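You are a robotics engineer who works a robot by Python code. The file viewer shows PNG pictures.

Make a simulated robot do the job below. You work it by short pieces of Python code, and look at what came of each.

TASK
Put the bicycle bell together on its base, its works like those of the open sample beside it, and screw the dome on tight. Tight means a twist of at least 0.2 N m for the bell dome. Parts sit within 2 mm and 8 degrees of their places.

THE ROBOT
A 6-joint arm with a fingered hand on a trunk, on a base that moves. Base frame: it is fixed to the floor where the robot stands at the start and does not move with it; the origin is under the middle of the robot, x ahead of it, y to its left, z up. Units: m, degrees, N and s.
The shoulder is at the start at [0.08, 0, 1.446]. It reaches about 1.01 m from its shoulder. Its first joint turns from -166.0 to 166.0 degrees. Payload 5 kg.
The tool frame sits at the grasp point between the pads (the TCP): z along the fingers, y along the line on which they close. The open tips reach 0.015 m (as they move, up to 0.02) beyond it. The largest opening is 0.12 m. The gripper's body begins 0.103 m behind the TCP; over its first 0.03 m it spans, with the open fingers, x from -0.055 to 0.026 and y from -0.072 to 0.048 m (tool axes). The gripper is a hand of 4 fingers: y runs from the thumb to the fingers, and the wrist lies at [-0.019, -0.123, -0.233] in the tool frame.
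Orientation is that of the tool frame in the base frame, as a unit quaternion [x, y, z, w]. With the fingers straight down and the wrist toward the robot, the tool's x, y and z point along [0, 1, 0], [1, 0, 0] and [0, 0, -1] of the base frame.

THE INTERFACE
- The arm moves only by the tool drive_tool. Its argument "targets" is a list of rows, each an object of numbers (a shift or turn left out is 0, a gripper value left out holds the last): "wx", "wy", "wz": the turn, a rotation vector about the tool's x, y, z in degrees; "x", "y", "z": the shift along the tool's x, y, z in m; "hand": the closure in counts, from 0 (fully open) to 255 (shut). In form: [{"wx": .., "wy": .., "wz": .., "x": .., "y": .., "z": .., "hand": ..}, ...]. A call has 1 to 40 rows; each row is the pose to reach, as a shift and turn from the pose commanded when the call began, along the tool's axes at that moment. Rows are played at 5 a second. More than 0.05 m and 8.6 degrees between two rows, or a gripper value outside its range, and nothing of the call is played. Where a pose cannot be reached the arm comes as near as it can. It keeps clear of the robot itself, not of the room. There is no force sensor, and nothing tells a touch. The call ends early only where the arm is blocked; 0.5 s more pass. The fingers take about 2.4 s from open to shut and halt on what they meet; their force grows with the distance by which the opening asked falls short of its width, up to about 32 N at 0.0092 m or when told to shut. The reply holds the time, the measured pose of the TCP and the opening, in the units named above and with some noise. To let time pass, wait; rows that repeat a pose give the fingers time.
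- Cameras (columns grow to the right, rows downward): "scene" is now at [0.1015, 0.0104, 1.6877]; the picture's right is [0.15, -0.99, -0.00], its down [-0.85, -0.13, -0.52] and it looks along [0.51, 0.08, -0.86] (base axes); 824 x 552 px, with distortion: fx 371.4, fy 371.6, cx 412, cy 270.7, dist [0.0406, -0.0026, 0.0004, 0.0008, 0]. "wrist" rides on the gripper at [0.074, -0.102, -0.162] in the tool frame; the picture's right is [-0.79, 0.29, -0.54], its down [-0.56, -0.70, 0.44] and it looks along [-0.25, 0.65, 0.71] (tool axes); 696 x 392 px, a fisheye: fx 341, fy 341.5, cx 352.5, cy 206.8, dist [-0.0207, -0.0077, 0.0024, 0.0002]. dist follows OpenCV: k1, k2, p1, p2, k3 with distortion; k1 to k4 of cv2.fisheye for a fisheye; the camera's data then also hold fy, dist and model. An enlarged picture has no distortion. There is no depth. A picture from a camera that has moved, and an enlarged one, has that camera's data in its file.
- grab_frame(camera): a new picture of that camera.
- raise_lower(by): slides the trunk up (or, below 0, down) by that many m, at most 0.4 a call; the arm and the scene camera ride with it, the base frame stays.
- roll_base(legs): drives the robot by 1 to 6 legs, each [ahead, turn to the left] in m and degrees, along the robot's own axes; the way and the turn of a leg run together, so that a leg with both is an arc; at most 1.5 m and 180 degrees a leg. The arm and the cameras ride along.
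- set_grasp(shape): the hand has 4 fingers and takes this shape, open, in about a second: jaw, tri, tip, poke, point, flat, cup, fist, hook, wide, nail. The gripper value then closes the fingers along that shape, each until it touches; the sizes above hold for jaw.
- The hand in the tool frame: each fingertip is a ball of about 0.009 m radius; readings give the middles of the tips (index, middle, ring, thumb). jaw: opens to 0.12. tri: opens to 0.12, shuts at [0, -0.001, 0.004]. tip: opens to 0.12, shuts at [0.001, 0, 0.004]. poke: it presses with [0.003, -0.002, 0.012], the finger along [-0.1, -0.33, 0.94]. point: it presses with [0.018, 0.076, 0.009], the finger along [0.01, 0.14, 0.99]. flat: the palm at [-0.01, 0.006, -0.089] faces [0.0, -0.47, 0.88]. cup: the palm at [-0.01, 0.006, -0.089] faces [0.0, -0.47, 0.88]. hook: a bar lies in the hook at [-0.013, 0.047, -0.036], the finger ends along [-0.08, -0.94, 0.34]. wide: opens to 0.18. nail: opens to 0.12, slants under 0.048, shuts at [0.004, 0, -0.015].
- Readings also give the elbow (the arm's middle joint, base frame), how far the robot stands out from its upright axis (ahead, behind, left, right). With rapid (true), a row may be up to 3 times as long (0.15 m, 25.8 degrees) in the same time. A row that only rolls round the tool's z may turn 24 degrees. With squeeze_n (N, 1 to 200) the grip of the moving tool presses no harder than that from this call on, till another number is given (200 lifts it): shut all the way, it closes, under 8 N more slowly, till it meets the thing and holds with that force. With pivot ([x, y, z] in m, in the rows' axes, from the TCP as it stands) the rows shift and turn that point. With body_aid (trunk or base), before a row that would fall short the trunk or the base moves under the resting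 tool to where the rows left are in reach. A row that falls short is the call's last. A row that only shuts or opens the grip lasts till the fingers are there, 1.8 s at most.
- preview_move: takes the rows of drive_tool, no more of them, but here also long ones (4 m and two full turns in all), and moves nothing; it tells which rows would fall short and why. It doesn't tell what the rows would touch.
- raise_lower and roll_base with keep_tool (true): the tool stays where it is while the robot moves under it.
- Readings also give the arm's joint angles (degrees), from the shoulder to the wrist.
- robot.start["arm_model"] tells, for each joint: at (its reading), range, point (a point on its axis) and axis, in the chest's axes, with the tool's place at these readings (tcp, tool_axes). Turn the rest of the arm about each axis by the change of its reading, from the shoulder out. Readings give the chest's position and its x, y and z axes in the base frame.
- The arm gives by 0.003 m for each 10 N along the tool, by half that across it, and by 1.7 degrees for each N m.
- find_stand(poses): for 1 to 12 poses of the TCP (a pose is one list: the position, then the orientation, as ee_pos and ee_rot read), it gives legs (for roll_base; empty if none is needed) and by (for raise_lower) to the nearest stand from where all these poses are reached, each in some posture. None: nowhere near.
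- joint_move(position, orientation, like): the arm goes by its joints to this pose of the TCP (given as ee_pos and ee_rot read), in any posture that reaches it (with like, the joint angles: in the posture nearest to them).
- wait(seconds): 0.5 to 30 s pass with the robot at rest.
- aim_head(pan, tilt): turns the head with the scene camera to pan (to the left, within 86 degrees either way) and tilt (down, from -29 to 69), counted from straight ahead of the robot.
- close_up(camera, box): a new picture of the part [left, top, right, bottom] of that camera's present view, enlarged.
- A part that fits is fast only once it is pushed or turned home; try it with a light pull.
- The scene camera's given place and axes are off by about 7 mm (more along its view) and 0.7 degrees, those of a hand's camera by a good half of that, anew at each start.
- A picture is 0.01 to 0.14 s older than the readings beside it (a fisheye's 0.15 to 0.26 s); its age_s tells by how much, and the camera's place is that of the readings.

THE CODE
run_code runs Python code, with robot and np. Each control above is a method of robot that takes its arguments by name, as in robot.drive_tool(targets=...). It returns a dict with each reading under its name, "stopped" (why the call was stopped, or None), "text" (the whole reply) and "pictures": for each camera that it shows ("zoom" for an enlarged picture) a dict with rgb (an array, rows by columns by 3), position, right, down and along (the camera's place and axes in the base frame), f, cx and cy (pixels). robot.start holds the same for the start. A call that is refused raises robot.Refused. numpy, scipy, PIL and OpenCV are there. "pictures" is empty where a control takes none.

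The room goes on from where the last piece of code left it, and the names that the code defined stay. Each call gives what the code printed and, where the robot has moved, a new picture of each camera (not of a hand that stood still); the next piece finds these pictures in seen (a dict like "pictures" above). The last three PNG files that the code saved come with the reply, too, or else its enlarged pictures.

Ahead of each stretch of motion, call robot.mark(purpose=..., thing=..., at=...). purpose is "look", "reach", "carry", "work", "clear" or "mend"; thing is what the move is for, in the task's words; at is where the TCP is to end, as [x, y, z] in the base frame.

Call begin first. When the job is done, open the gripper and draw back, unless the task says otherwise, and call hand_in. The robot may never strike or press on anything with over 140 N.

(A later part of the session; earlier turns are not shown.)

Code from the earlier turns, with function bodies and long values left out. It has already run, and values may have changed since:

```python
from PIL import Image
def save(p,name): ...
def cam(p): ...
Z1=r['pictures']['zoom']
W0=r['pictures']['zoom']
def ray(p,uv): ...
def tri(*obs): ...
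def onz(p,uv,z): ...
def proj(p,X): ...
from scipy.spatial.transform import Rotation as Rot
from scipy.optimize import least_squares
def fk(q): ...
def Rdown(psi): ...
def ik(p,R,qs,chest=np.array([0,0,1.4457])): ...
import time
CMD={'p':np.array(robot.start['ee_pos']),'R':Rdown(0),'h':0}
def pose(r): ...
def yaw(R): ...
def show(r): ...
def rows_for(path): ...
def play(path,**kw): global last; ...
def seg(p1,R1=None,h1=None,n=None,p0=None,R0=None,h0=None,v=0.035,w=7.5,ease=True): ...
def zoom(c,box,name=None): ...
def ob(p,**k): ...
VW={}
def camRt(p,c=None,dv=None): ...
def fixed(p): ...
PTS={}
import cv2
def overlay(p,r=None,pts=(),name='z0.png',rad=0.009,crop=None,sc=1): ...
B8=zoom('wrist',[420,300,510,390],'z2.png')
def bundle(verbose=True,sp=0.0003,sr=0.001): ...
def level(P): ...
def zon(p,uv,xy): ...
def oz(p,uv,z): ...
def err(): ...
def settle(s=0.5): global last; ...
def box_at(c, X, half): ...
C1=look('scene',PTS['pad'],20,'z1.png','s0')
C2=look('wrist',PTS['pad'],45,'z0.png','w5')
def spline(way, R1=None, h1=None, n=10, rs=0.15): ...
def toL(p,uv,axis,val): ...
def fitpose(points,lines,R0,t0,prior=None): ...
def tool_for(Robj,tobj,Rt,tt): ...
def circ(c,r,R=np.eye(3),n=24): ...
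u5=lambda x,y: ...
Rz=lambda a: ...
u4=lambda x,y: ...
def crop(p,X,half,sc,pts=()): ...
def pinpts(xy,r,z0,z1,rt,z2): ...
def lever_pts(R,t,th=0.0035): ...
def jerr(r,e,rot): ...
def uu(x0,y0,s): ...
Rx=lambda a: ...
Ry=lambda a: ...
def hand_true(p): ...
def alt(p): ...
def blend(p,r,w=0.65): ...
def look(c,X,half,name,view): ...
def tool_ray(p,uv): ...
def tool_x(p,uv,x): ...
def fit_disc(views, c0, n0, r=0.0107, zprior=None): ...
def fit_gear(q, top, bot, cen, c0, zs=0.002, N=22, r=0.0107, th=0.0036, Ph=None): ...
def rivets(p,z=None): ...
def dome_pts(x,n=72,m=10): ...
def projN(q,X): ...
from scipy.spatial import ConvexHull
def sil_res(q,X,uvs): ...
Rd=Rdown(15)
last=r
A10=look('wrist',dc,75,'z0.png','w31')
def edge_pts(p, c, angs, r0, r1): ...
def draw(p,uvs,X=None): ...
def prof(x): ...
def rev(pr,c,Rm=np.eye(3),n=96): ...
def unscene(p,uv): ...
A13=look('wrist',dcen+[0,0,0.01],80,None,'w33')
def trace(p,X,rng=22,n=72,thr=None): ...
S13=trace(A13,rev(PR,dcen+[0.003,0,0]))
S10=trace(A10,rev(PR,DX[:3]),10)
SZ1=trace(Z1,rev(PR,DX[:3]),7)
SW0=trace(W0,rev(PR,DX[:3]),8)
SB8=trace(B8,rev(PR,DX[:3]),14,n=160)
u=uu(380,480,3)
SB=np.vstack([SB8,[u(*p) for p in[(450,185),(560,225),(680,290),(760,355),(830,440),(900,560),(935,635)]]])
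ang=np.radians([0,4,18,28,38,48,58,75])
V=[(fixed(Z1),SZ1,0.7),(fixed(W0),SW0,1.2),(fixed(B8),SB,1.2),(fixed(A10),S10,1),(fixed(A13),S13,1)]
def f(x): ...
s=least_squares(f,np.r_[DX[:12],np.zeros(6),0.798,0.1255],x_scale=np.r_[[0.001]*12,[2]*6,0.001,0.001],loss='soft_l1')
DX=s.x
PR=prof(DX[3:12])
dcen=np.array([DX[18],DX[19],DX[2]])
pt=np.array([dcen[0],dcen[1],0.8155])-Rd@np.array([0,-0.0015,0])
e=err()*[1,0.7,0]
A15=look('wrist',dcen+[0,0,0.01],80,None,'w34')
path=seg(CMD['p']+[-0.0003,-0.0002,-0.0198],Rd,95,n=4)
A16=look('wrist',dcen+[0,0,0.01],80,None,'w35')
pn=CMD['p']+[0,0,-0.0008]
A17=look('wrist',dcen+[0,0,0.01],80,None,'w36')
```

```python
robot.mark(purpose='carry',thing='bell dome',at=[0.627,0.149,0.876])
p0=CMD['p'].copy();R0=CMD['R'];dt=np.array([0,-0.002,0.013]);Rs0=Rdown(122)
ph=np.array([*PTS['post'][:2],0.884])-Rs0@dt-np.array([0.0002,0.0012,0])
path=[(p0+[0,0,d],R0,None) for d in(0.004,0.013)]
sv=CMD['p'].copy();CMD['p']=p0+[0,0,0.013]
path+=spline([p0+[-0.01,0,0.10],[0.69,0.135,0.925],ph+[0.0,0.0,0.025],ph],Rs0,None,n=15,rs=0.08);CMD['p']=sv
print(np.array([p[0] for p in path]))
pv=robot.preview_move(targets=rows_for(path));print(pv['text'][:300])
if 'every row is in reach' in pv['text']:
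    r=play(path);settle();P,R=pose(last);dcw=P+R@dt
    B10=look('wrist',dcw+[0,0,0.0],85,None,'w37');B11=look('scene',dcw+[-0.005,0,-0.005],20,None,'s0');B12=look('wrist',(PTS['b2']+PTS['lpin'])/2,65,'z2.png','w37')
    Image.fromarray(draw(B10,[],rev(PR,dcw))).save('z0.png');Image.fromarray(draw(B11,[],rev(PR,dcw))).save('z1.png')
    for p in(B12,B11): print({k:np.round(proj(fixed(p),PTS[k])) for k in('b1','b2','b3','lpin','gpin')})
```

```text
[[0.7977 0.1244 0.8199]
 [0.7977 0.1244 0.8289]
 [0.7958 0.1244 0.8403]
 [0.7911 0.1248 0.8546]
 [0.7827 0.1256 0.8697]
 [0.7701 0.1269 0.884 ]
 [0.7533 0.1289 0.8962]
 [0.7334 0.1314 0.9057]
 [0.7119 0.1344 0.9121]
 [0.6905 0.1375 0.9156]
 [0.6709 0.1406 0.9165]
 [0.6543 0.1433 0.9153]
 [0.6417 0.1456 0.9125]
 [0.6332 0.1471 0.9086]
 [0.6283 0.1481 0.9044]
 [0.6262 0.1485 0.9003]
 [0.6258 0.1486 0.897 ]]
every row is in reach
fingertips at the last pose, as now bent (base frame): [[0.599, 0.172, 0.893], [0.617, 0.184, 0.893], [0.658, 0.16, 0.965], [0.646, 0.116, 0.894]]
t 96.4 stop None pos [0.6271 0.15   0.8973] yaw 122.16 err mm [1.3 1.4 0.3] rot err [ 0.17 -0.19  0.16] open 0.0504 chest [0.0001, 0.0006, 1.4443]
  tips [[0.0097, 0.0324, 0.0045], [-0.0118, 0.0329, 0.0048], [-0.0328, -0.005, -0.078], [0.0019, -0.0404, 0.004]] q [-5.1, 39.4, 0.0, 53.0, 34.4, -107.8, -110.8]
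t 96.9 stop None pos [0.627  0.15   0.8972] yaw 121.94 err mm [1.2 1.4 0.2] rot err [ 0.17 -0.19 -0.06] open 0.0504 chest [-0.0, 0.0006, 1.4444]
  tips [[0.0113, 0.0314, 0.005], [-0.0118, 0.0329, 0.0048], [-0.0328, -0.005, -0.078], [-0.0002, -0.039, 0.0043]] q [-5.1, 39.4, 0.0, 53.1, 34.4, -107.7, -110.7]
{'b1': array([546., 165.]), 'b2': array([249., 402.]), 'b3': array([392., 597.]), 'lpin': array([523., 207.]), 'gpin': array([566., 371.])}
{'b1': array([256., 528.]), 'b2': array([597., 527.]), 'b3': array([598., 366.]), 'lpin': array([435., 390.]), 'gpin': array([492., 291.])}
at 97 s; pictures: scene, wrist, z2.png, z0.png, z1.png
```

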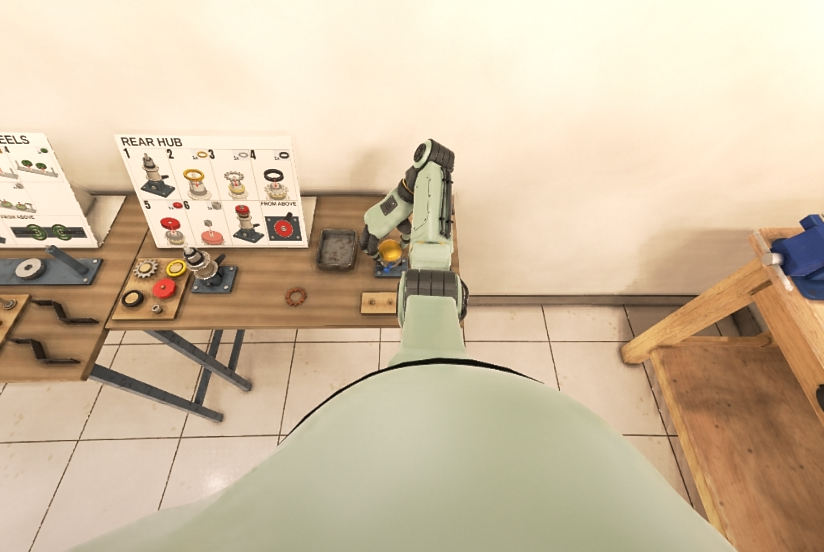

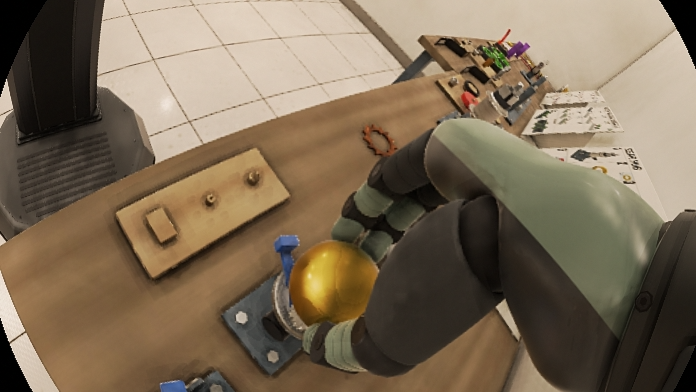

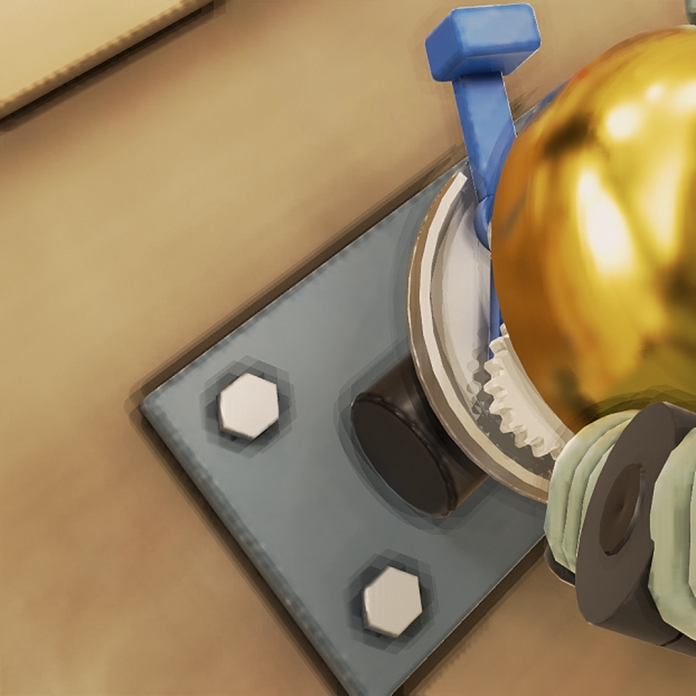

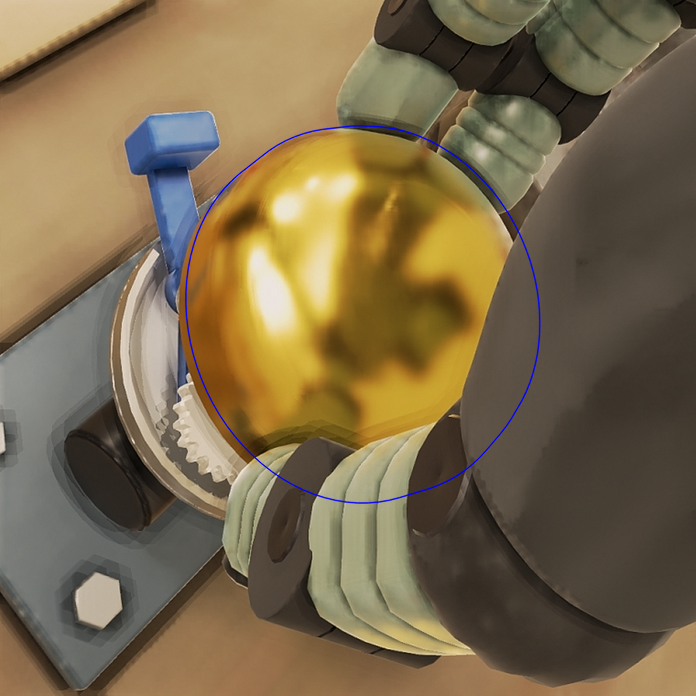

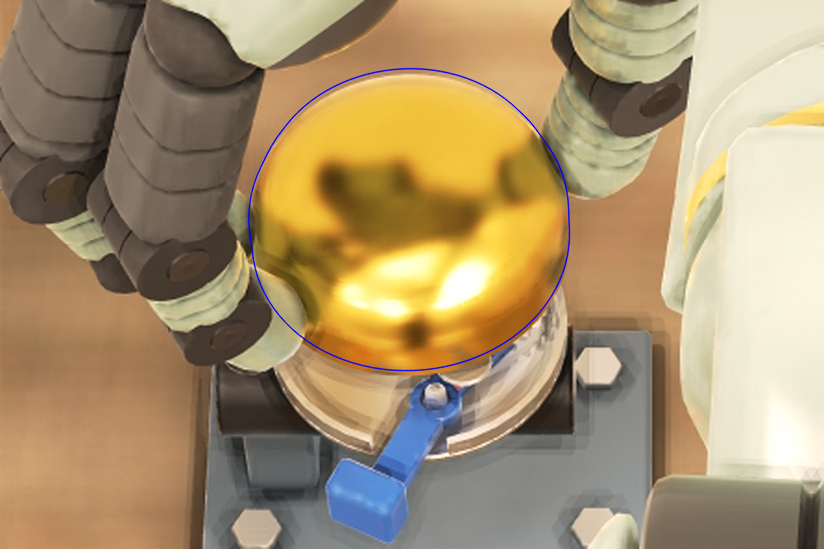

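```python
ob(B12,b2=(250,405),b3=(393,601));ob(B11,b1=(256,528),b3=(598,366),lpin=(435,388));bundle(False);print(VW['w37'])
B13=look('wrist',dcw+[0,0,0.008],58,None,'w37');B14=look('scene',dcw+[0,0,0.005],15,None,'s0')
def trace2(p,X,rng=16,n=120):
    # strongest colour step near the model outline
    q=fixed(p);uv=projN(q,X);H=ConvexHull(uv);c=uv[H.vertices].mean(0);E=H.equations
    im=cv2.GaussianBlur(p['rgb'].astype(np.float32),(0,0),0.7);g=(im[...,2]+2)/(im[...,0]+2);out=[]
    for a in np.linspace(0,2*np.pi,n,endpoint=False):
        d=np.array([np.cos(a),np.sin(a)]);den=E[:,:2]@d;t0=np.min(np.where(den>1e-9,-(E[:,:2]@c+E[:,2])/np.maximum(den,1e-9),1e9))
        t=np.arange(t0-rng,t0+rng,0.25);xy=c+t[:,None]*d
        if xy.min()<1 or xy[:,0].max()>g.shape[1]-2 or xy[:,1].max()>g.shape[0]-2: continue
        v=np.minimum(cv2.remap(g,xy[:,0].astype(np.float32)[None],xy[:,1].astype(np.float32)[None],cv2.INTER_LINEAR)[0],0.75)
        if v[:20].min()>0.4: continue
        gr=v[8:]-v[:-8];i=np.argmax(gr)
        if gr[i]>0.09: out.append(xy[i+4])
    return np.array(out)
T13=trace2(B13,rev(PR,dcw),20);T14=trace2(B14,rev(PR,dcw),12)
Image.fromarray(draw(B13,T13)).resize((1044,1044),Image.BICUBIC).save('z0.png');Image.fromarray(draw(B14,T14)[30:500,180:650]).resize((1175,1175),Image.BICUBIC).save('z1.png')
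```

```text
cost 68.70397908006322 wrist [ 3.7941 -0.3012  1.2004] [ 0.5611 -0.1456 -0.2565] sd [0.4505 0.4498 0.6515] 
scene [-4.169  -7.7938 -0.0021] [-0.5578  0.1607 -0.001 ]
worst [('known', 's0', array([ 0.9 , -0.56])), ('post', 'w3', array([ 0.03, -0.58])), ('gpin', 'w0', array([-0.1 , -0.52])), ('spad', 's0', array([-0.01, -0.5 ])), ('post', 'w0', array([ 0.13, -0.49])), ('known', 'w3', array([0.45, 0.37]))]
[('known', 'w3', array([0.45, 0.37])), ('known', 's0', array([ 0.9 , -0.56])), ('known', 's0', array([0.07, 0.15]))]
[-0.0003  0.0001 -0.      0.0001  0.0006  0.0003]
at 97 s; pictures: z0.png, z1.png
```

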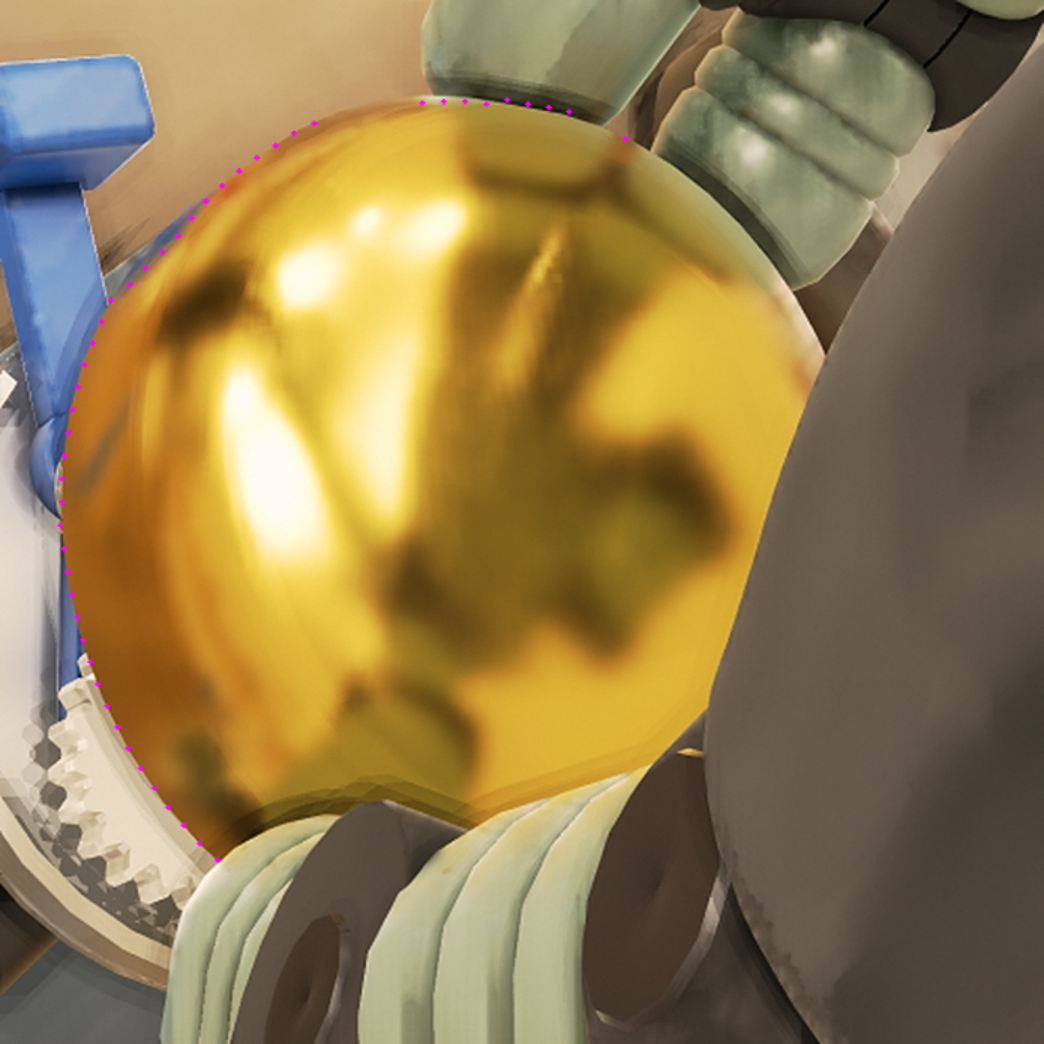

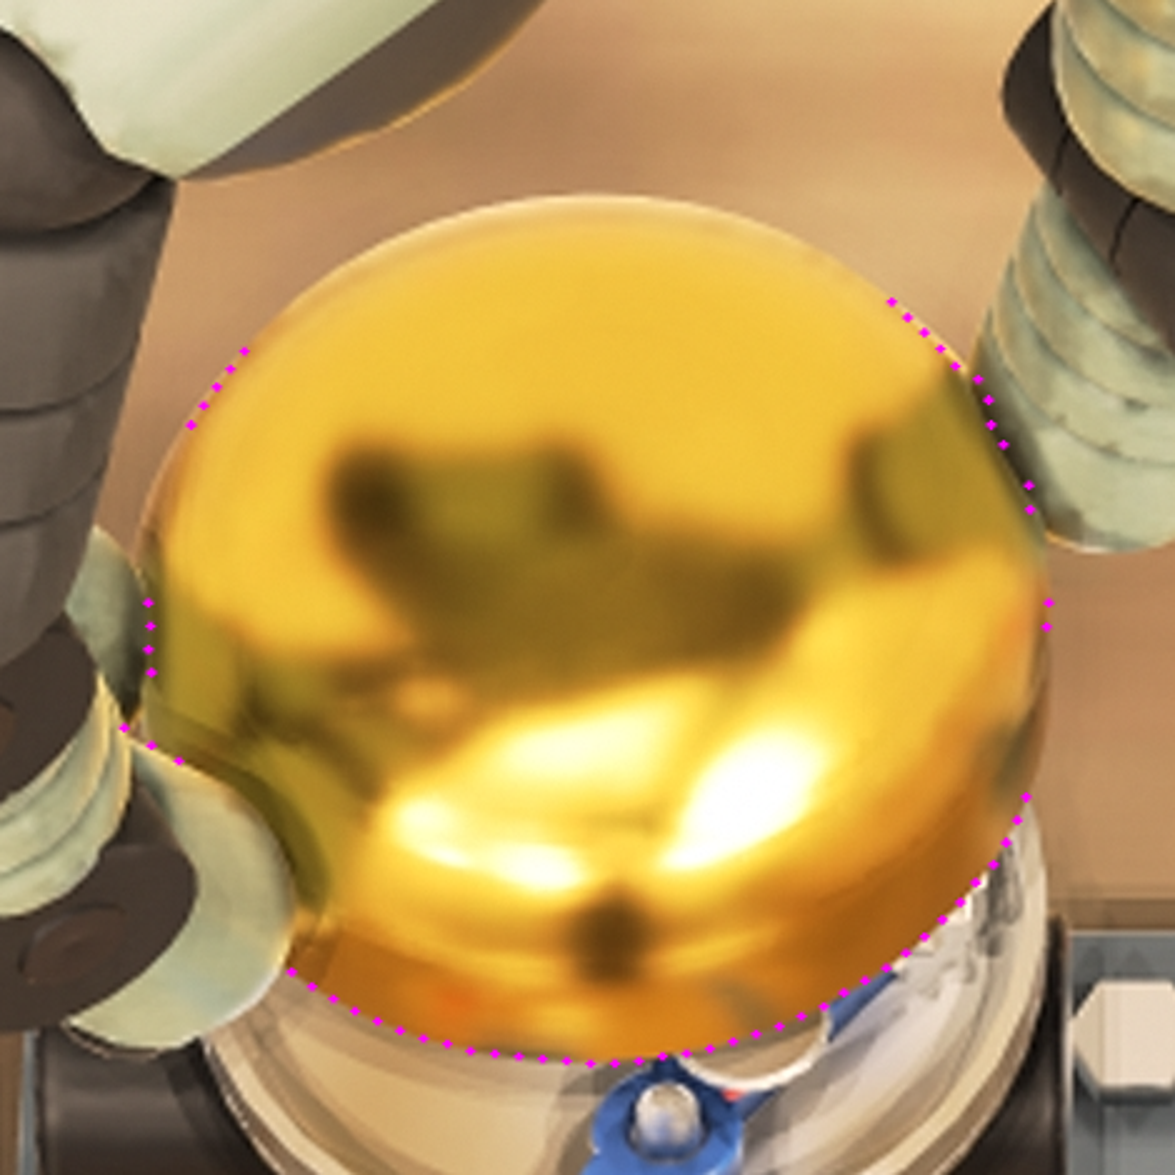

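```python
Image.fromarray(A16['rgb'][120:560,120:560]).resize((1100,1100),Image.BICUBIC).save('z0.png')
Image.fromarray(Z1['rgb'][30:230,245:445]).resize((1000,1000),Image.BICUBIC).save('z1.png')
Image.fromarray(A13['rgb'][120:520,160:560]).resize((1000,1000),Image.BICUBIC).save('z2.png')
```

```text
at 97 s; pictures: z0.png, z1.png, z2.png
```

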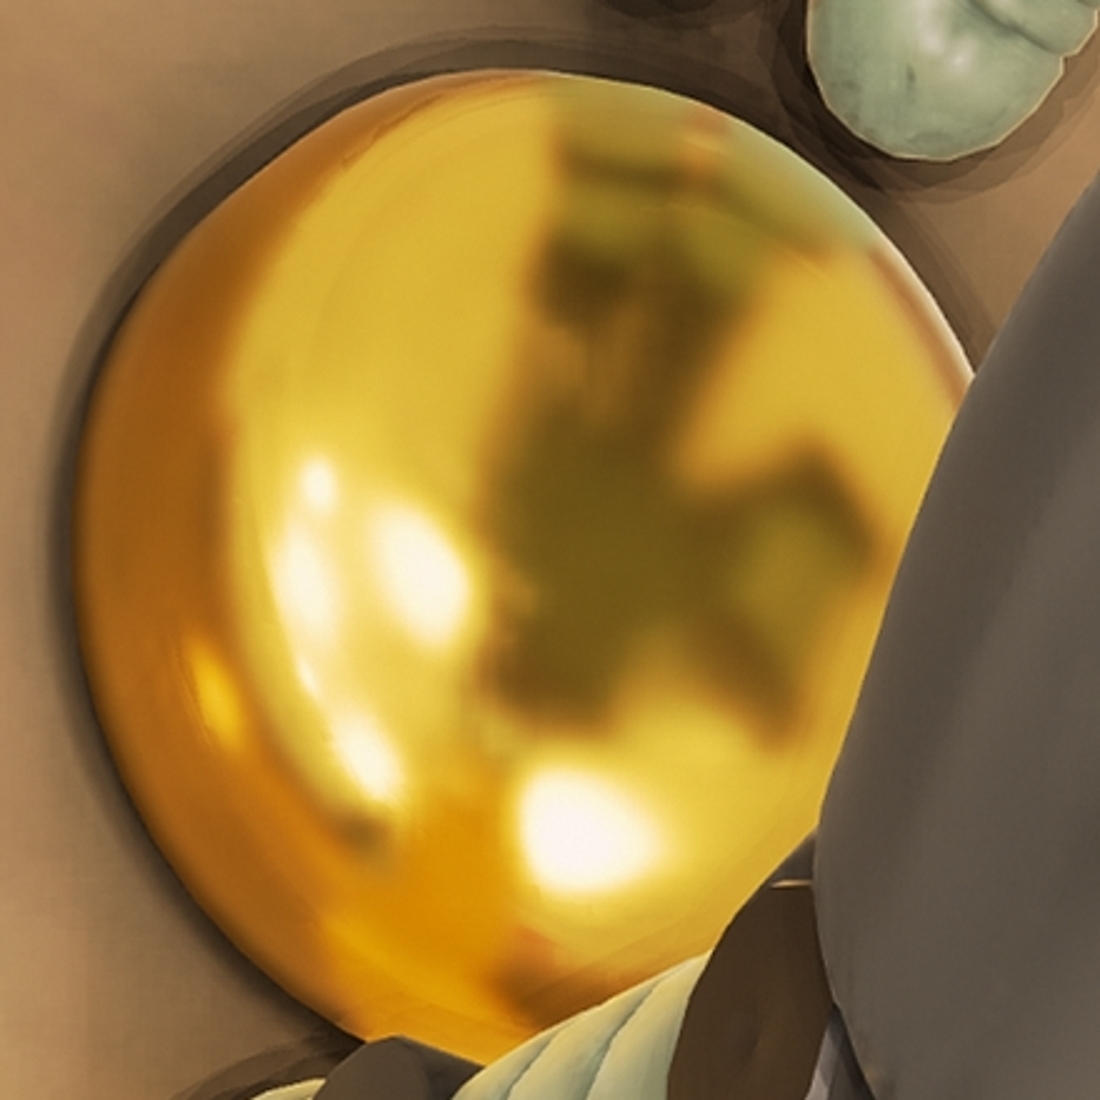

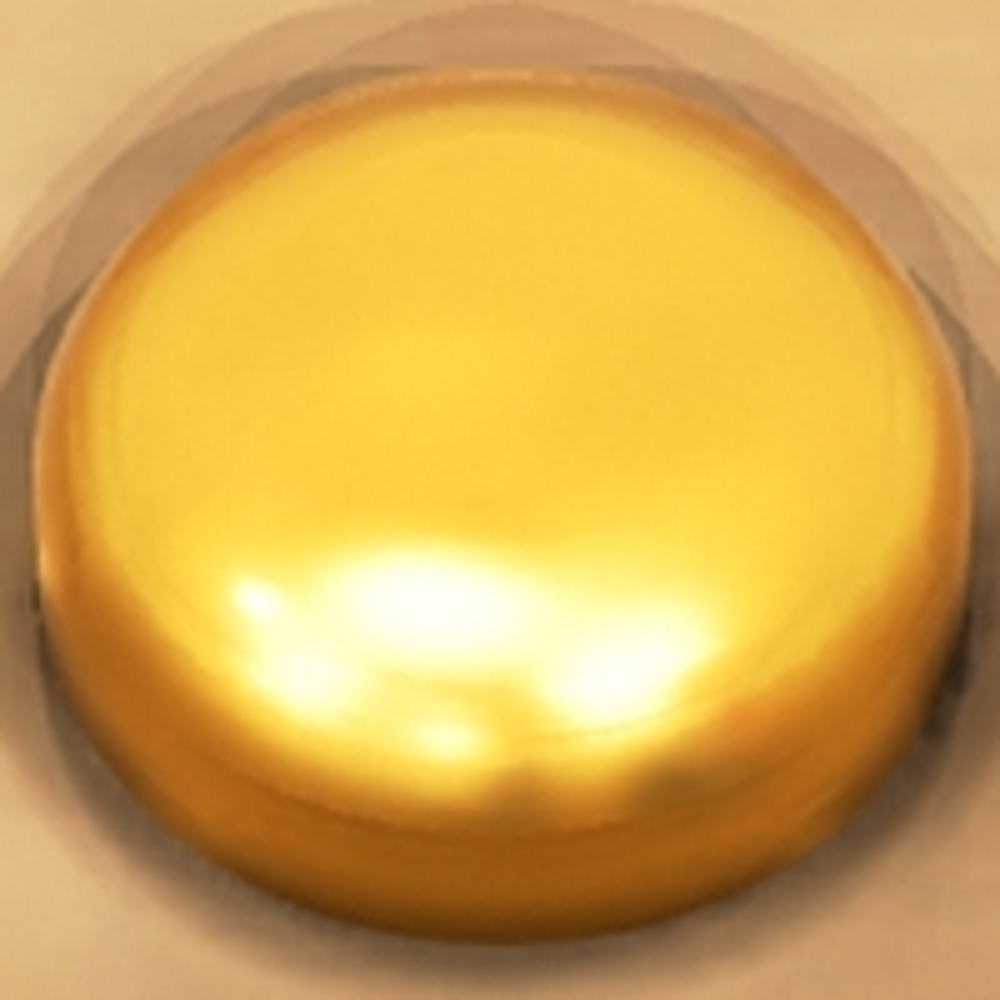

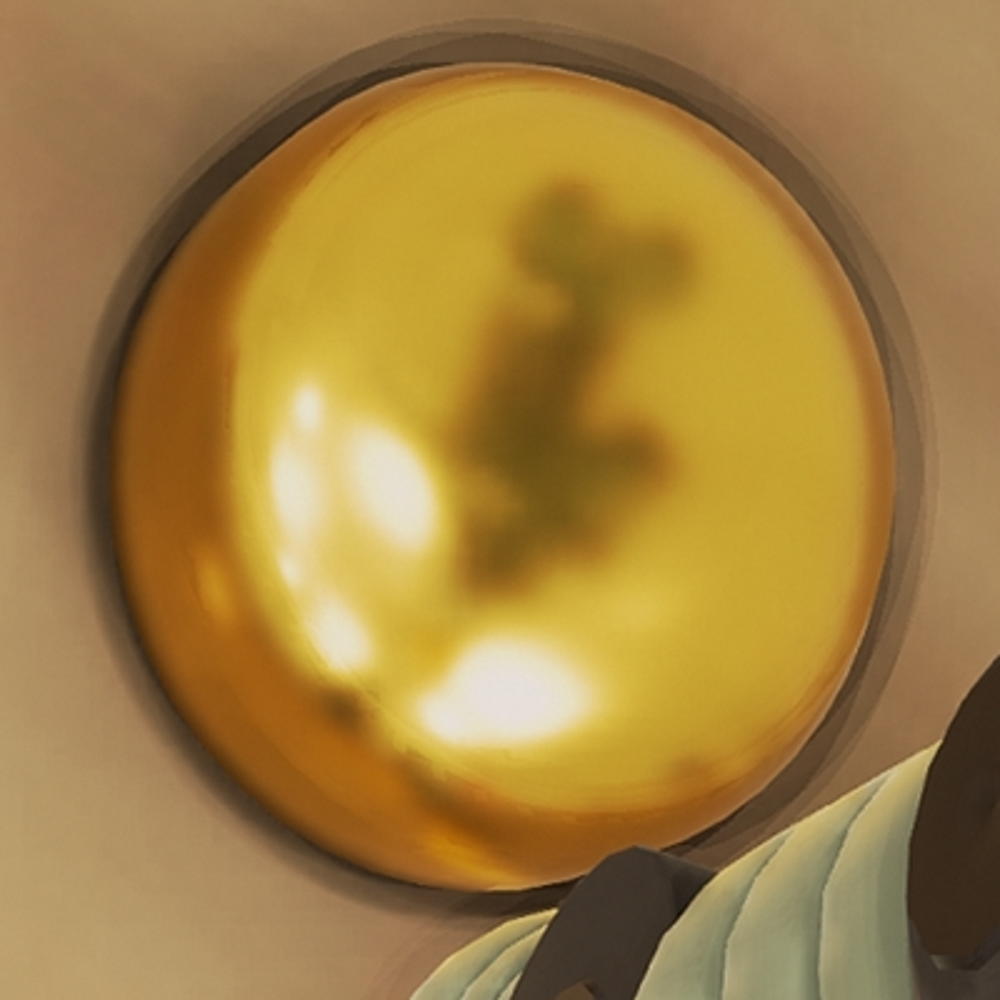

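```python
import inspect
print(CMD)
print(PR)
print({k:np.round(v,4) for k,v in PTS.items()})
print(dcw, dt)
print(np.array(T13).shape, np.array(T14).shape)
```

```text
{'p': array([0.6258, 0.1486, 0.897 ]), 'R': array([[-0.848 , -0.5299,  0.    ],
       [-0.5299,  0.848 ,  0.    ],
       [ 0.    ,  0.    , -1.    ]]), 'h': 255}
[[0.03   0.    ]
 [0.03   0.0081]
 [0.03   0.008 ]
 [0.0282 0.0137]
 [0.026  0.0178]
 [0.0269 0.0167]
 [0.0235 0.0198]
 [0.0205 0.0216]
 [0.0171 0.0225]]
{'b1': array([0.6031, 0.1789, 0.8092]), 'b2': array([0.6135, 0.1117, 0.809 ]), 'b3': array([0.6509, 0.1172, 0.8093]), 'gear': array([0.512 , 0.1453, 0.8177]), 'gpin': array([0.6333, 0.1344, 0.8604]), 'hub': array([0.511 , 0.1798, 0.8316]), 'lhole': array([0.5315, 0.0852, 0.82  ]), 'lpin': array([0.61  , 0.1417, 0.8594]), 'pad': array([0.5049, 0.0809, 0.8285]), 'post': array([0.6271, 0.1481, 0.8784]), 'sb2': array([ 0.6612, -0.0023,  0.8091]), 'sb3': array([0.6988, 0.0027, 0.8093]), 'sgear': array([0.6813, 0.0204, 0.8605]), 'slpin': array([0.6573, 0.0277, 0.8593]), 'spad': array([0.6308, 0.0351, 0.8664]), 'spost': array([0.6748, 0.0343, 0.8783]), 'sw1': array([0.6893, 0.0455, 0.8665]), 'sw2': array([0.6612, 0.0231, 0.8664]), 'wfar': array([0.529 , 0.1819, 0.8278]), 'wnear': array([0.4932, 0.1777, 0.8278]), 'cNL': array([0.4808, 0.2045, 0.804 ]), 'cNR': array([0.5033, 0.0566, 0.7993]), 'peg': array([0.5185, 0.1324, 0.8203]), 'hub2': array([0.6268, 0.1479, 0.8722]), 'n2': array([0.612 , 0.1386, 0.8671])}
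[0.6281 0.1483 0.8842] [ 0.    -0.002  0.013]
(48, 2) (61, 2)
at 97 s; pictures: none, as the robot has not moved
```

```python
from PIL import Image
f=uu(180,30,2.5);M14=np.array([f(*v) for v in [(140,520),(180,425),(240,347),(320,273),(400,231),(500,202),(595,193),(700,204),(800,238),(890,295),(965,365),(1050,650),(1045,720)]])
f=uu(0,0,1.5);M13=np.array([f(*v) for v in [(370,105),(440,96),(520,99),(600,122),(680,168),(740,222),(795,290),(825,350)]])
f=uu(120,120,2.5);MA16=np.array([f(*v) for v in [(76,540),(92,400),(150,283),(250,180),(350,108),(440,74),(510,69),(620,82),(720,111),(820,175),(910,272),(970,372),(95,710),(160,850),(250,955),(350,1035)]])
f=uu(245,30,5);MZ1=np.array([f(*v) for v in [(500,66),(330,98),(200,165),(100,275),(33,480),(680,95),(800,165),(910,280),(972,470),(500,942)]])
f=uu(160,120,2.5);MA13=np.array([f(*v) for v in [(500,63),(620,84),(720,132),(820,230),(875,350),(893,480),(872,620),(800,750),(700,835),(112,480)]])
def lab(p,uvs,s=1.5):
    im=cv2.resize(p['rgb'],None,fx=s,fy=s,interpolation=cv2.INTER_CUBIC)
    for i,v in enumerate(uvs):
        c=(int((v[0]+.5)*s),int((v[1]+.5)*s));cv2.circle(im,c,2,(255,0,255),-1);cv2.putText(im,str(i),(c[0]+3,c[1]-3),0,0.4,(0,255,0),1)
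    return im
Image.fromarray(lab(B13,np.r_[T13,M13])).save('a.png');Image.fromarray(lab(B14,np.r_[T14,M14])).save('b.png')
for p in (B13,B14,A16,Z1,A13): print(p['rgb'].shape,p['f'],p.get('view'),np.round(fixed(p)['position'],4),np.round(fixed(p)['along'],3))
print(ang)
```

```text
(696, 696, 3) 1874.6 w37 [0.6183 0.0273 1.0597] [-0.139  0.691 -0.71 ]
(549, 824, 3) 5875.5 s0 [0.1077 0.0158 1.6901] [ 0.503  0.072 -0.861]
(696, 696, 3) 1338.3 w35 [0.6822 0.168  0.9792] [ 0.702 -0.065 -0.709]
(549, 824, 3) 3401.9 s0 [0.1075 0.0155 1.6917] [ 0.503  0.072 -0.861]
(696, 696, 3) 1258.4 w33 [0.6802 0.1678 1.0247] [ 0.702 -0.066 -0.71 ]
[0.     0.0698 0.3142 0.4887 0.6632 0.8378 1.0123 1.309 ]
at 97 s; pictures: a.png, b.png
```

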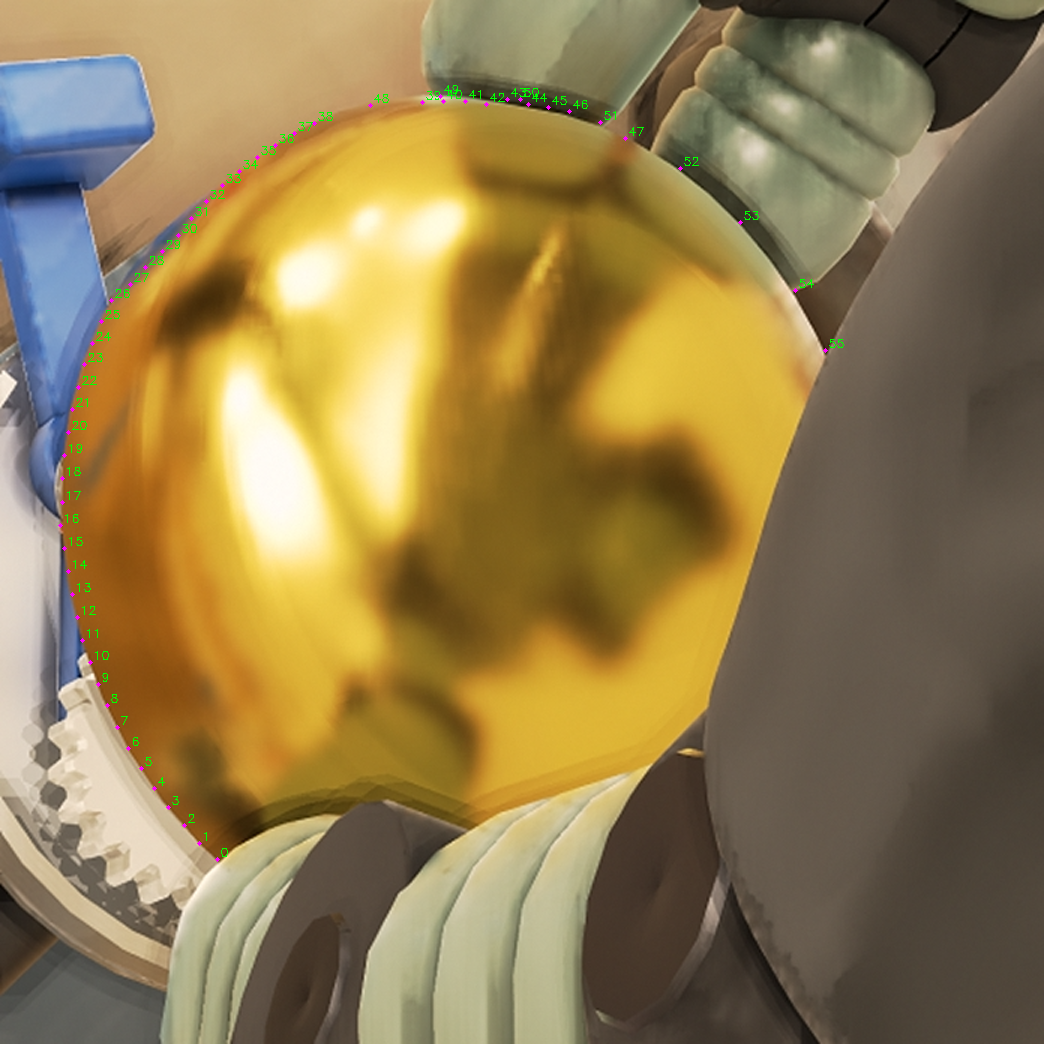

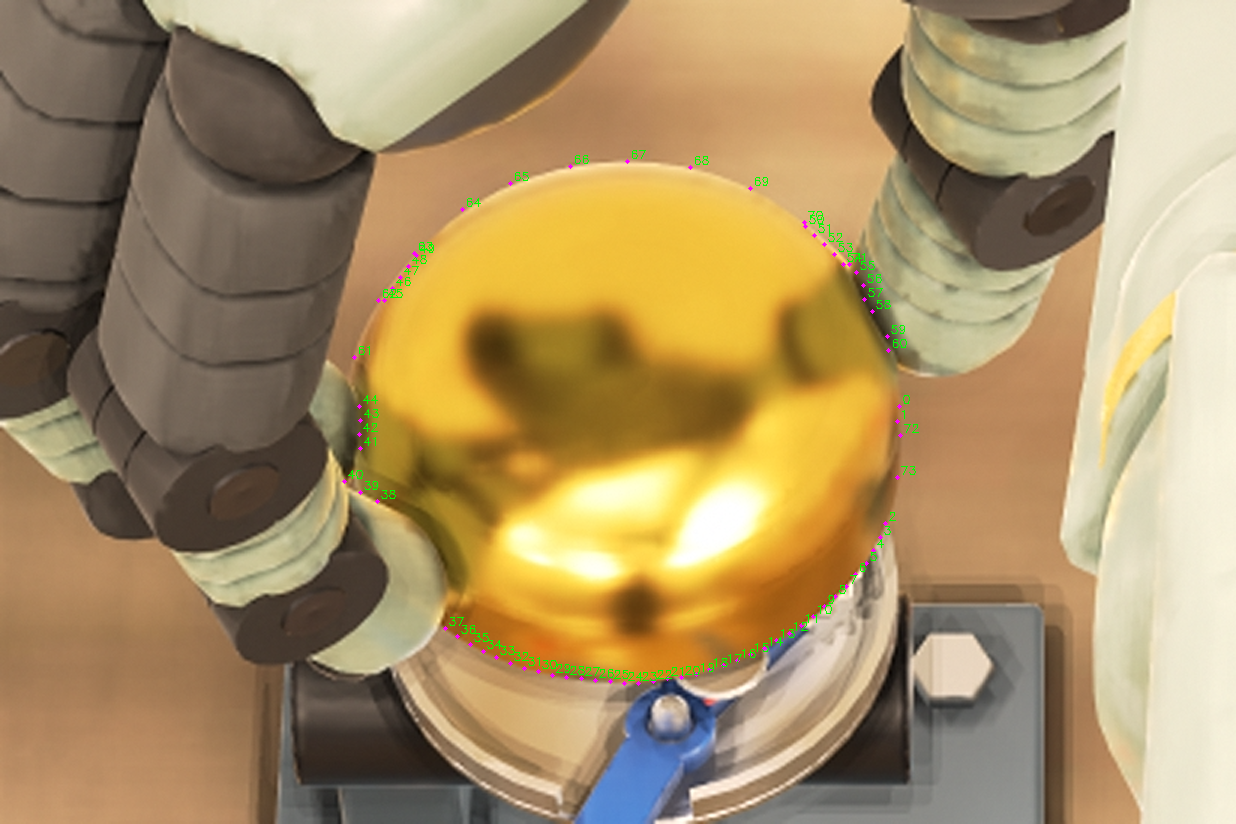

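```python
from scipy.optimize import least_squares
U13=np.r_[T13[:20],T13[21:26],T13[33:39],M13];U14=np.r_[T14[2:38],M14]
def prof2(x):
    R_,h1,H,e,r0=x;a=np.linspace(0,np.pi/2,14)
    return np.array([(R_,0)]+[(R_*np.cos(t)**(2/e) if t<1.57 else 0,h1+(H-h1)*np.sin(t)**(2/e)) for t in a])
flat=[(fixed(A16),MA16),(fixed(Z1),MZ1),(fixed(A13),MA13)]
held=[(fixed(B13),U13),(fixed(B14),U14)]
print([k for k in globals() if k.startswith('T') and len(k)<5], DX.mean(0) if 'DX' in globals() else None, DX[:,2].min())
```

```text
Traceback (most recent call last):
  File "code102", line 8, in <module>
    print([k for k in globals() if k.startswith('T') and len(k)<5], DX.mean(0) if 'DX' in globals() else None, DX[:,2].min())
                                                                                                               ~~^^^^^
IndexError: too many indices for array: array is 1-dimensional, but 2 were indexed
at 97 s; pictures: none, as the robot has not moved
```

```python
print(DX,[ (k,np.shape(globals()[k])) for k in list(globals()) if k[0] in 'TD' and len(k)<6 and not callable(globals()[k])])
def rflat(x,tilt=(0,0)):
    pr=prof2([x[0],x[1],x[2],x[3],0]);out=[]
    for i,(q,u) in enumerate(flat):
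        c=np.array([x[4+2*i],x[5+2*i],z0]);X=rev(pr,c)
        d=np.linalg.norm(c-q['position']);out.append(sil_res(q,X,u)*d/q['f']*1000)
    return np.concatenate(out)
```

```text
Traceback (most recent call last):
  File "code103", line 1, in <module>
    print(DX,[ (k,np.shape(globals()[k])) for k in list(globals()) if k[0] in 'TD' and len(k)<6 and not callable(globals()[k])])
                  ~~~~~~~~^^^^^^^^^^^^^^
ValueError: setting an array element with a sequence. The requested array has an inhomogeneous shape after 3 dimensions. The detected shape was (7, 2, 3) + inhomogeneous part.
at 97 s; pictures: none, as the robot has not moved
```

```python
print(DX)
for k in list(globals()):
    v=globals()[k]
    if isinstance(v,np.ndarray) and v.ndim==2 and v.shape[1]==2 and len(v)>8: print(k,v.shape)
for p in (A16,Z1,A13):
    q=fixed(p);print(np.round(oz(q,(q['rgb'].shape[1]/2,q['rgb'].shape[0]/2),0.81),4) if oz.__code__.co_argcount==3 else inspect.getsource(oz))
Image.fromarray(np.concatenate([lab(A16,MA16,1),lab(A13,MA13,1)],1)).save('a.png');Image.fromarray(lab(Z1,MZ1,1.3)).save('b.png')
```

```text
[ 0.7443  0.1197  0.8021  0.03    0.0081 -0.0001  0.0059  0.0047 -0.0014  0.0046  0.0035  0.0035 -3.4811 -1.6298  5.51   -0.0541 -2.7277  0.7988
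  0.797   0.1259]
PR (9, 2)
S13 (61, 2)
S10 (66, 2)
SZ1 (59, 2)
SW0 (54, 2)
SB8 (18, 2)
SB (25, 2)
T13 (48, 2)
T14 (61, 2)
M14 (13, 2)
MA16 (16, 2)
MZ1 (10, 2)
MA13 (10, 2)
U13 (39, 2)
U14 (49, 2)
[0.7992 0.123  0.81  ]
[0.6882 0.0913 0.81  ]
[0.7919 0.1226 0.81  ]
at 97 s; pictures: a.png, b.png
```

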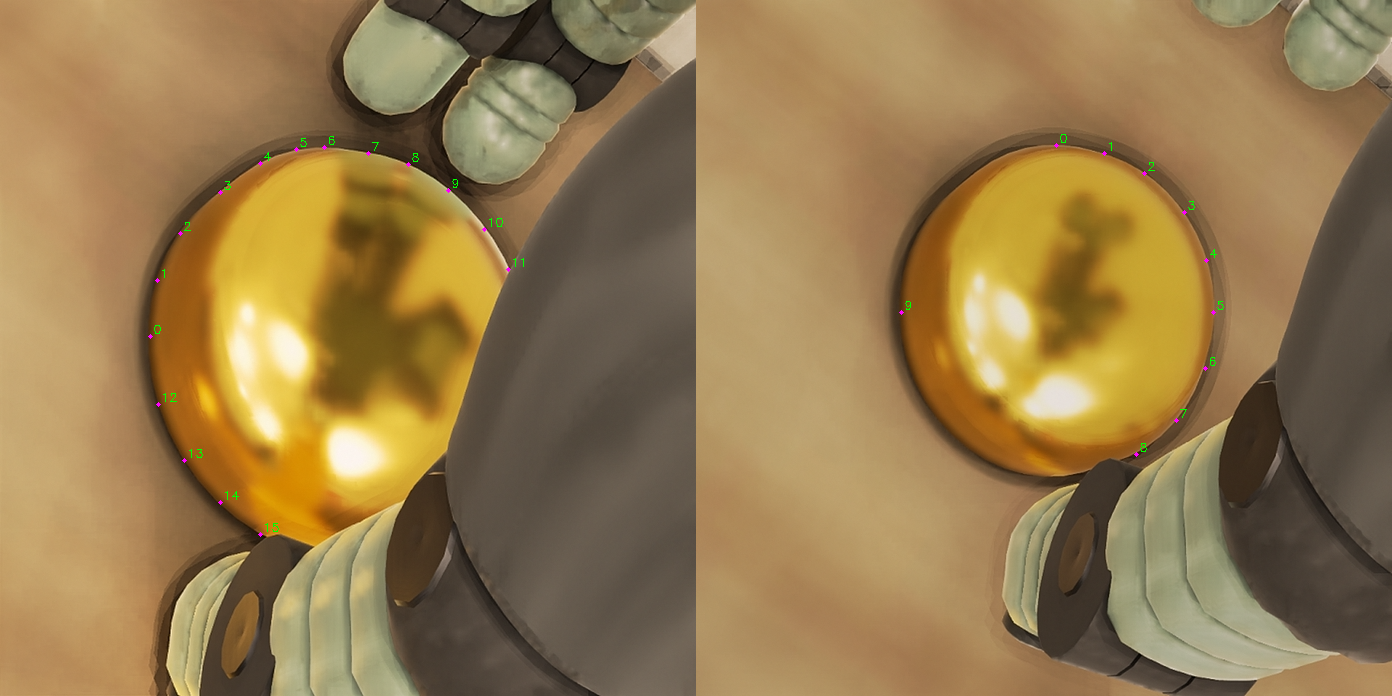

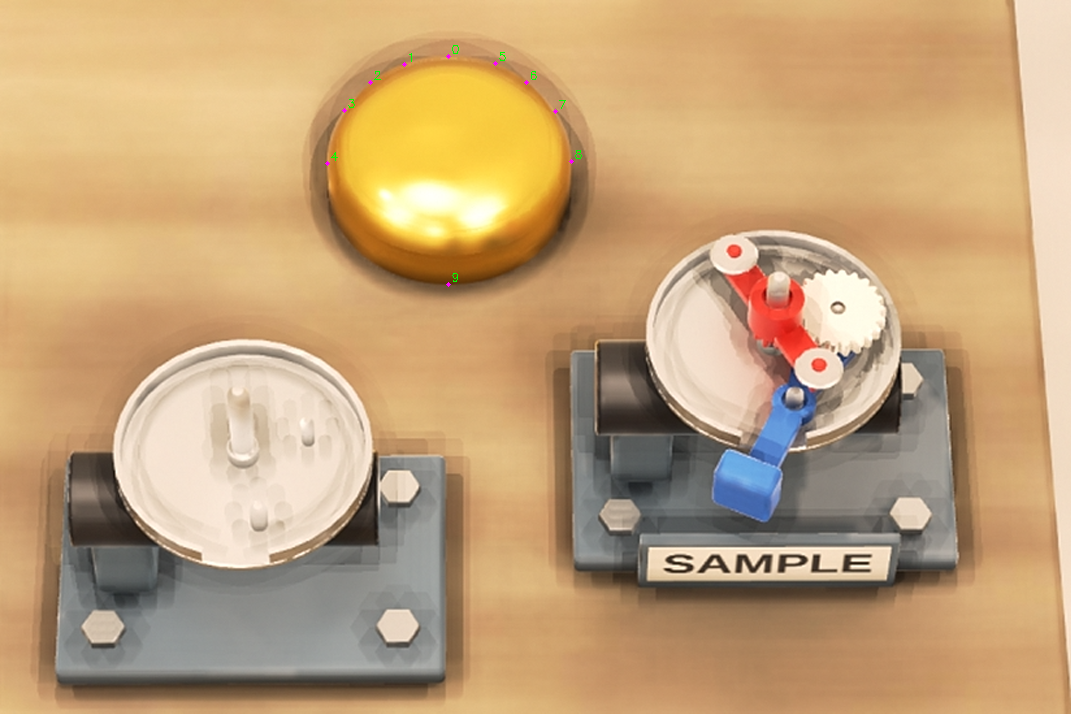

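```python
z0=0.8005
flat=[(fixed(A16),MA16),(fixed(Z1),np.r_[MZ1,SZ1[(SZ1[:,1]>150)]]),(fixed(A13),np.r_[MA13,S13[(S13[:,0]<300)&(S13[:,1]>200)]])]
c0=[(0.797,0.126),(0.7443,0.1197),(0.797,0.126)]
def Rt(a,b): return Rot.from_rotvec(np.radians([a,b,0])).as_matrix()
def rr(q,X,u,c): return sil_res(q,X,u)*np.linalg.norm(c-q['position'])/q['f']*1000
def res(x,tw=0.05,parts=False):
    pr=prof2([x[0]/1e3,x[1]/1e3,x[2]/1e3,x[3],0]);out=[]
    for i,(q,u) in enumerate(flat):
        c=np.array([c0[i][0]+x[4+3*i]/1e3,c0[i][1]+x[5+3*i]/1e3,z0+x[6+3*i]/1e3]);out.append(rr(q,rev(pr,c),u,c))
    c=dcw+x[13:16]/1e3;Rm=Rt(*x[16:18])
    for q,u in held: out.append(rr(q,rev(pr,c,Rm),u,c))
    if parts: return out
    out.append(np.array([x[6]*0.1,x[9]*0.1,x[12]*0.1,x[16]*tw,x[17]*tw,(x[2]-24)*0.05]))
    return np.concatenate(out)
x0=np.r_[30,8,24,2.0,np.zeros(14)]
for tw in (0.001,0.05,5):
    s=least_squares(res,x0,kwargs=dict(tw=tw),loss='soft_l1',f_scale=0.15,diff_step=None,x_scale=1.0,jac='3-point')
    J=s.jac;C=np.linalg.pinv(J.T@J)*0.12**2
    print(tw,np.round(s.x,2),[round(float(np.sqrt((r**2).mean())),3) for r in res(s.x,parts=True)]);print(' sd',np.round(np.sqrt(np.diag(C))[13:],2),'c',dcw+s.x[13:16]/1e3)
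    if tw==0.05: XF=s.x.copy()
pr=prof2([XF[0]/1e3,XF[1]/1e3,XF[2]/1e3,XF[3],0]);X=rev(pr,dcw+XF[13:16]/1e3,Rt(*XF[16:18]))
Image.fromarray(draw(B13,U13,X)).save('a.png');Image.fromarray(draw(B14,U14,X)).save('b.png')
```

```text
0.001 [30.23  8.3  28.95  1.84  0.2  -1.79  0.03  2.54  0.41 -1.6   0.79 -0.42  0.23 -0.05  0.18 -1.88  1.13  1.  ] [0.149, 0.102, 0.12, 0.12, 0.166]
 sd [0.05 0.07 0.12 0.33 0.28] c [0.628  0.1485 0.8823]
0.05 [30.22  8.3  28.96  1.84  0.2  -1.79  0.03  2.55  0.41 -1.61  0.79 -0.42  0.23 -0.05  0.17 -1.88  1.12  0.99] [0.149, 0.102, 0.12, 0.12, 0.166]
 sd [0.05 0.07 0.12 0.32 0.28] c [0.6281 0.1485 0.8823]
5 [30.22  9.03 31.34  1.64  0.27 -1.79 -0.11  2.47  0.4  -1.51  0.81 -0.41  0.18  0.08 -0.1  -1.73  0.01  0.01] [0.14, 0.101, 0.12, 0.156, 0.208]
 sd [0.04 0.05 0.09 0.03 0.03] c [0.6282 0.1482 0.8825]
at 97 s; pictures: a.png, b.png
```

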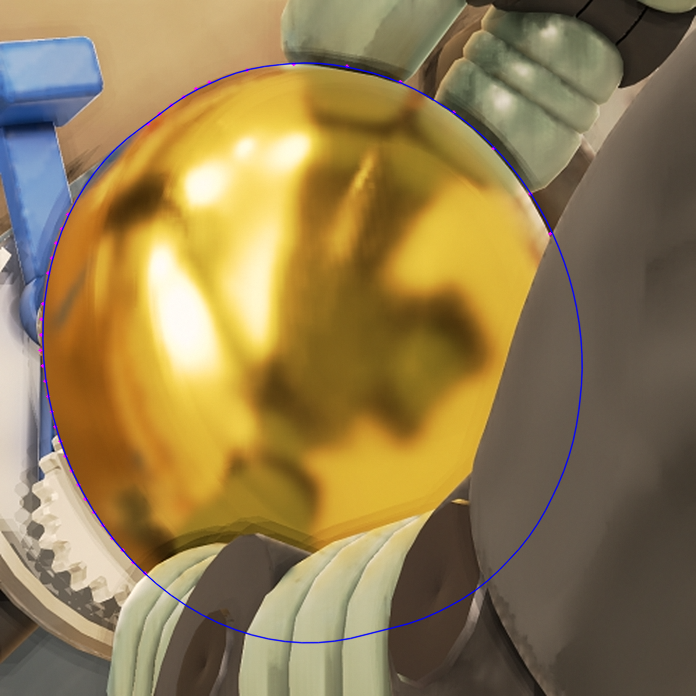

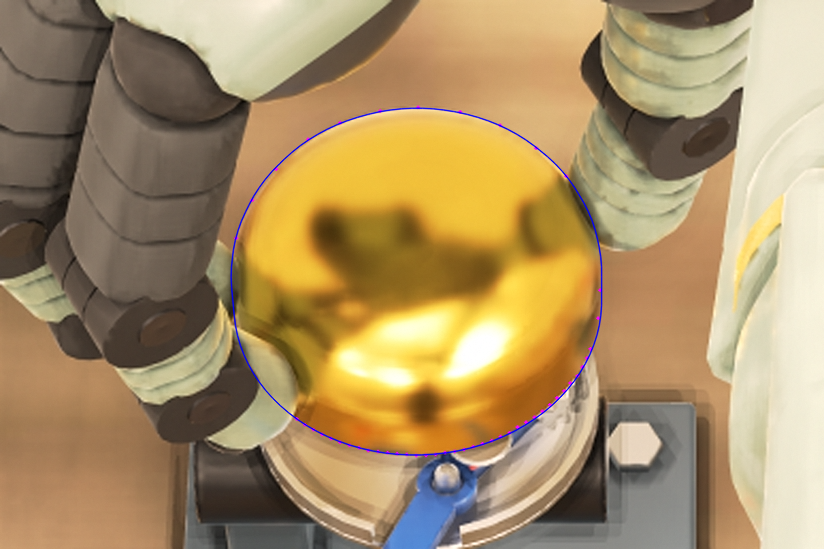

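```python
cD=dcw+XF[13:16]/1e3;RD=Rt(*XF[16:18]);N=cD+RD@[0,0,0.017]
Rc=Rt(-0.8,-0.7);Nt=np.array([PTS['post'][0],PTS['post'][1],N[2]-0.017])
p1=Nt+Rc@(CMD['p']-N);R1=Rc@CMD['R']
print(N,p1,err())
robot.mark(purpose='carry',thing='bell dome',at=[float(p1[0]),float(p1[1]),0.873])
play(seg(p1,R1,None,4),squeeze_n=10)
settle();print(err())
cg=np.array([Nt[0],Nt[1],cD[2]-0.017])
C1=look('wrist',cg+[0,0,0.008],0.045,None,'w38');C2=look('scene',cg+[0,0,0.008],0.045,None,'s0')
X=rev(pr,cg,Rc@RD)
Image.fromarray(draw(C1,[],X)).save('a.png');Image.fromarray(draw(C2,[],X)).save('b.png')
```

```text
[0.6283 0.1482 0.8993] [0.6245 0.1485 0.88  ] [0.0012 0.0014 0.0002]
t 98.0 stop None pos [0.6242 0.1486 0.8793] yaw 121.91 err mm [-0.3  0.1 -0.7] rot err [ 0.01  0.12 -0.09] open 0.0504 chest [-0.0001, 0.0006, 1.4444]
  tips [[0.0113, 0.0314, 0.005], [-0.0118, 0.0329, 0.0048], [-0.0328, -0.005, -0.078], [-0.0002, -0.039, 0.0043]] q [-5.4, 39.1, 0.0, 51.1, 33.0, -105.3, -111.9]
t 98.5 stop None pos [0.6244 0.1485 0.8797] yaw 121.94 err mm [-0.1 -0.  -0.3] rot err [ 0.05  0.01 -0.06] open 0.0504 chest [-0.0001, 0.0006, 1.4444]
  tips [[0.0113, 0.0314, 0.005], [-0.0118, 0.0329, 0.0048], [-0.0328, -0.005, -0.078], [-0.0002, -0.039, 0.0043]] q [-5.4, 39.0, 0.0, 51.2, 33.1, -105.3, -111.9]
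[-0.0001 -0.     -0.0003]
Traceback (most recent call last):
  File "code106", line 9, in <module>
    C1=look('wrist',cg+[0,0,0.008],0.045,None,'w38');C2=look('scene',cg+[0,0,0.008],0.045,None,'s0')
  File "code45", line 12, in look
    p=_look(c,X,half,name,view)
  File "code18", line 17, in look
    p=zoom(c,box_at(c,X,half),name);p['view']=view;p['r']=last;return p
  File "code8", line 3, in zoom
    r=robot.close_up(camera=c,box=[int(round(b)) for b in box]);p=r['pictures']['zoom'];p['ee']=pose(r) if 'ee_pos' in r else pose(last);p['cam']=c
Refused: the box must be [left, top, right, bottom]
at 99 s; pictures: scene, wrist
```

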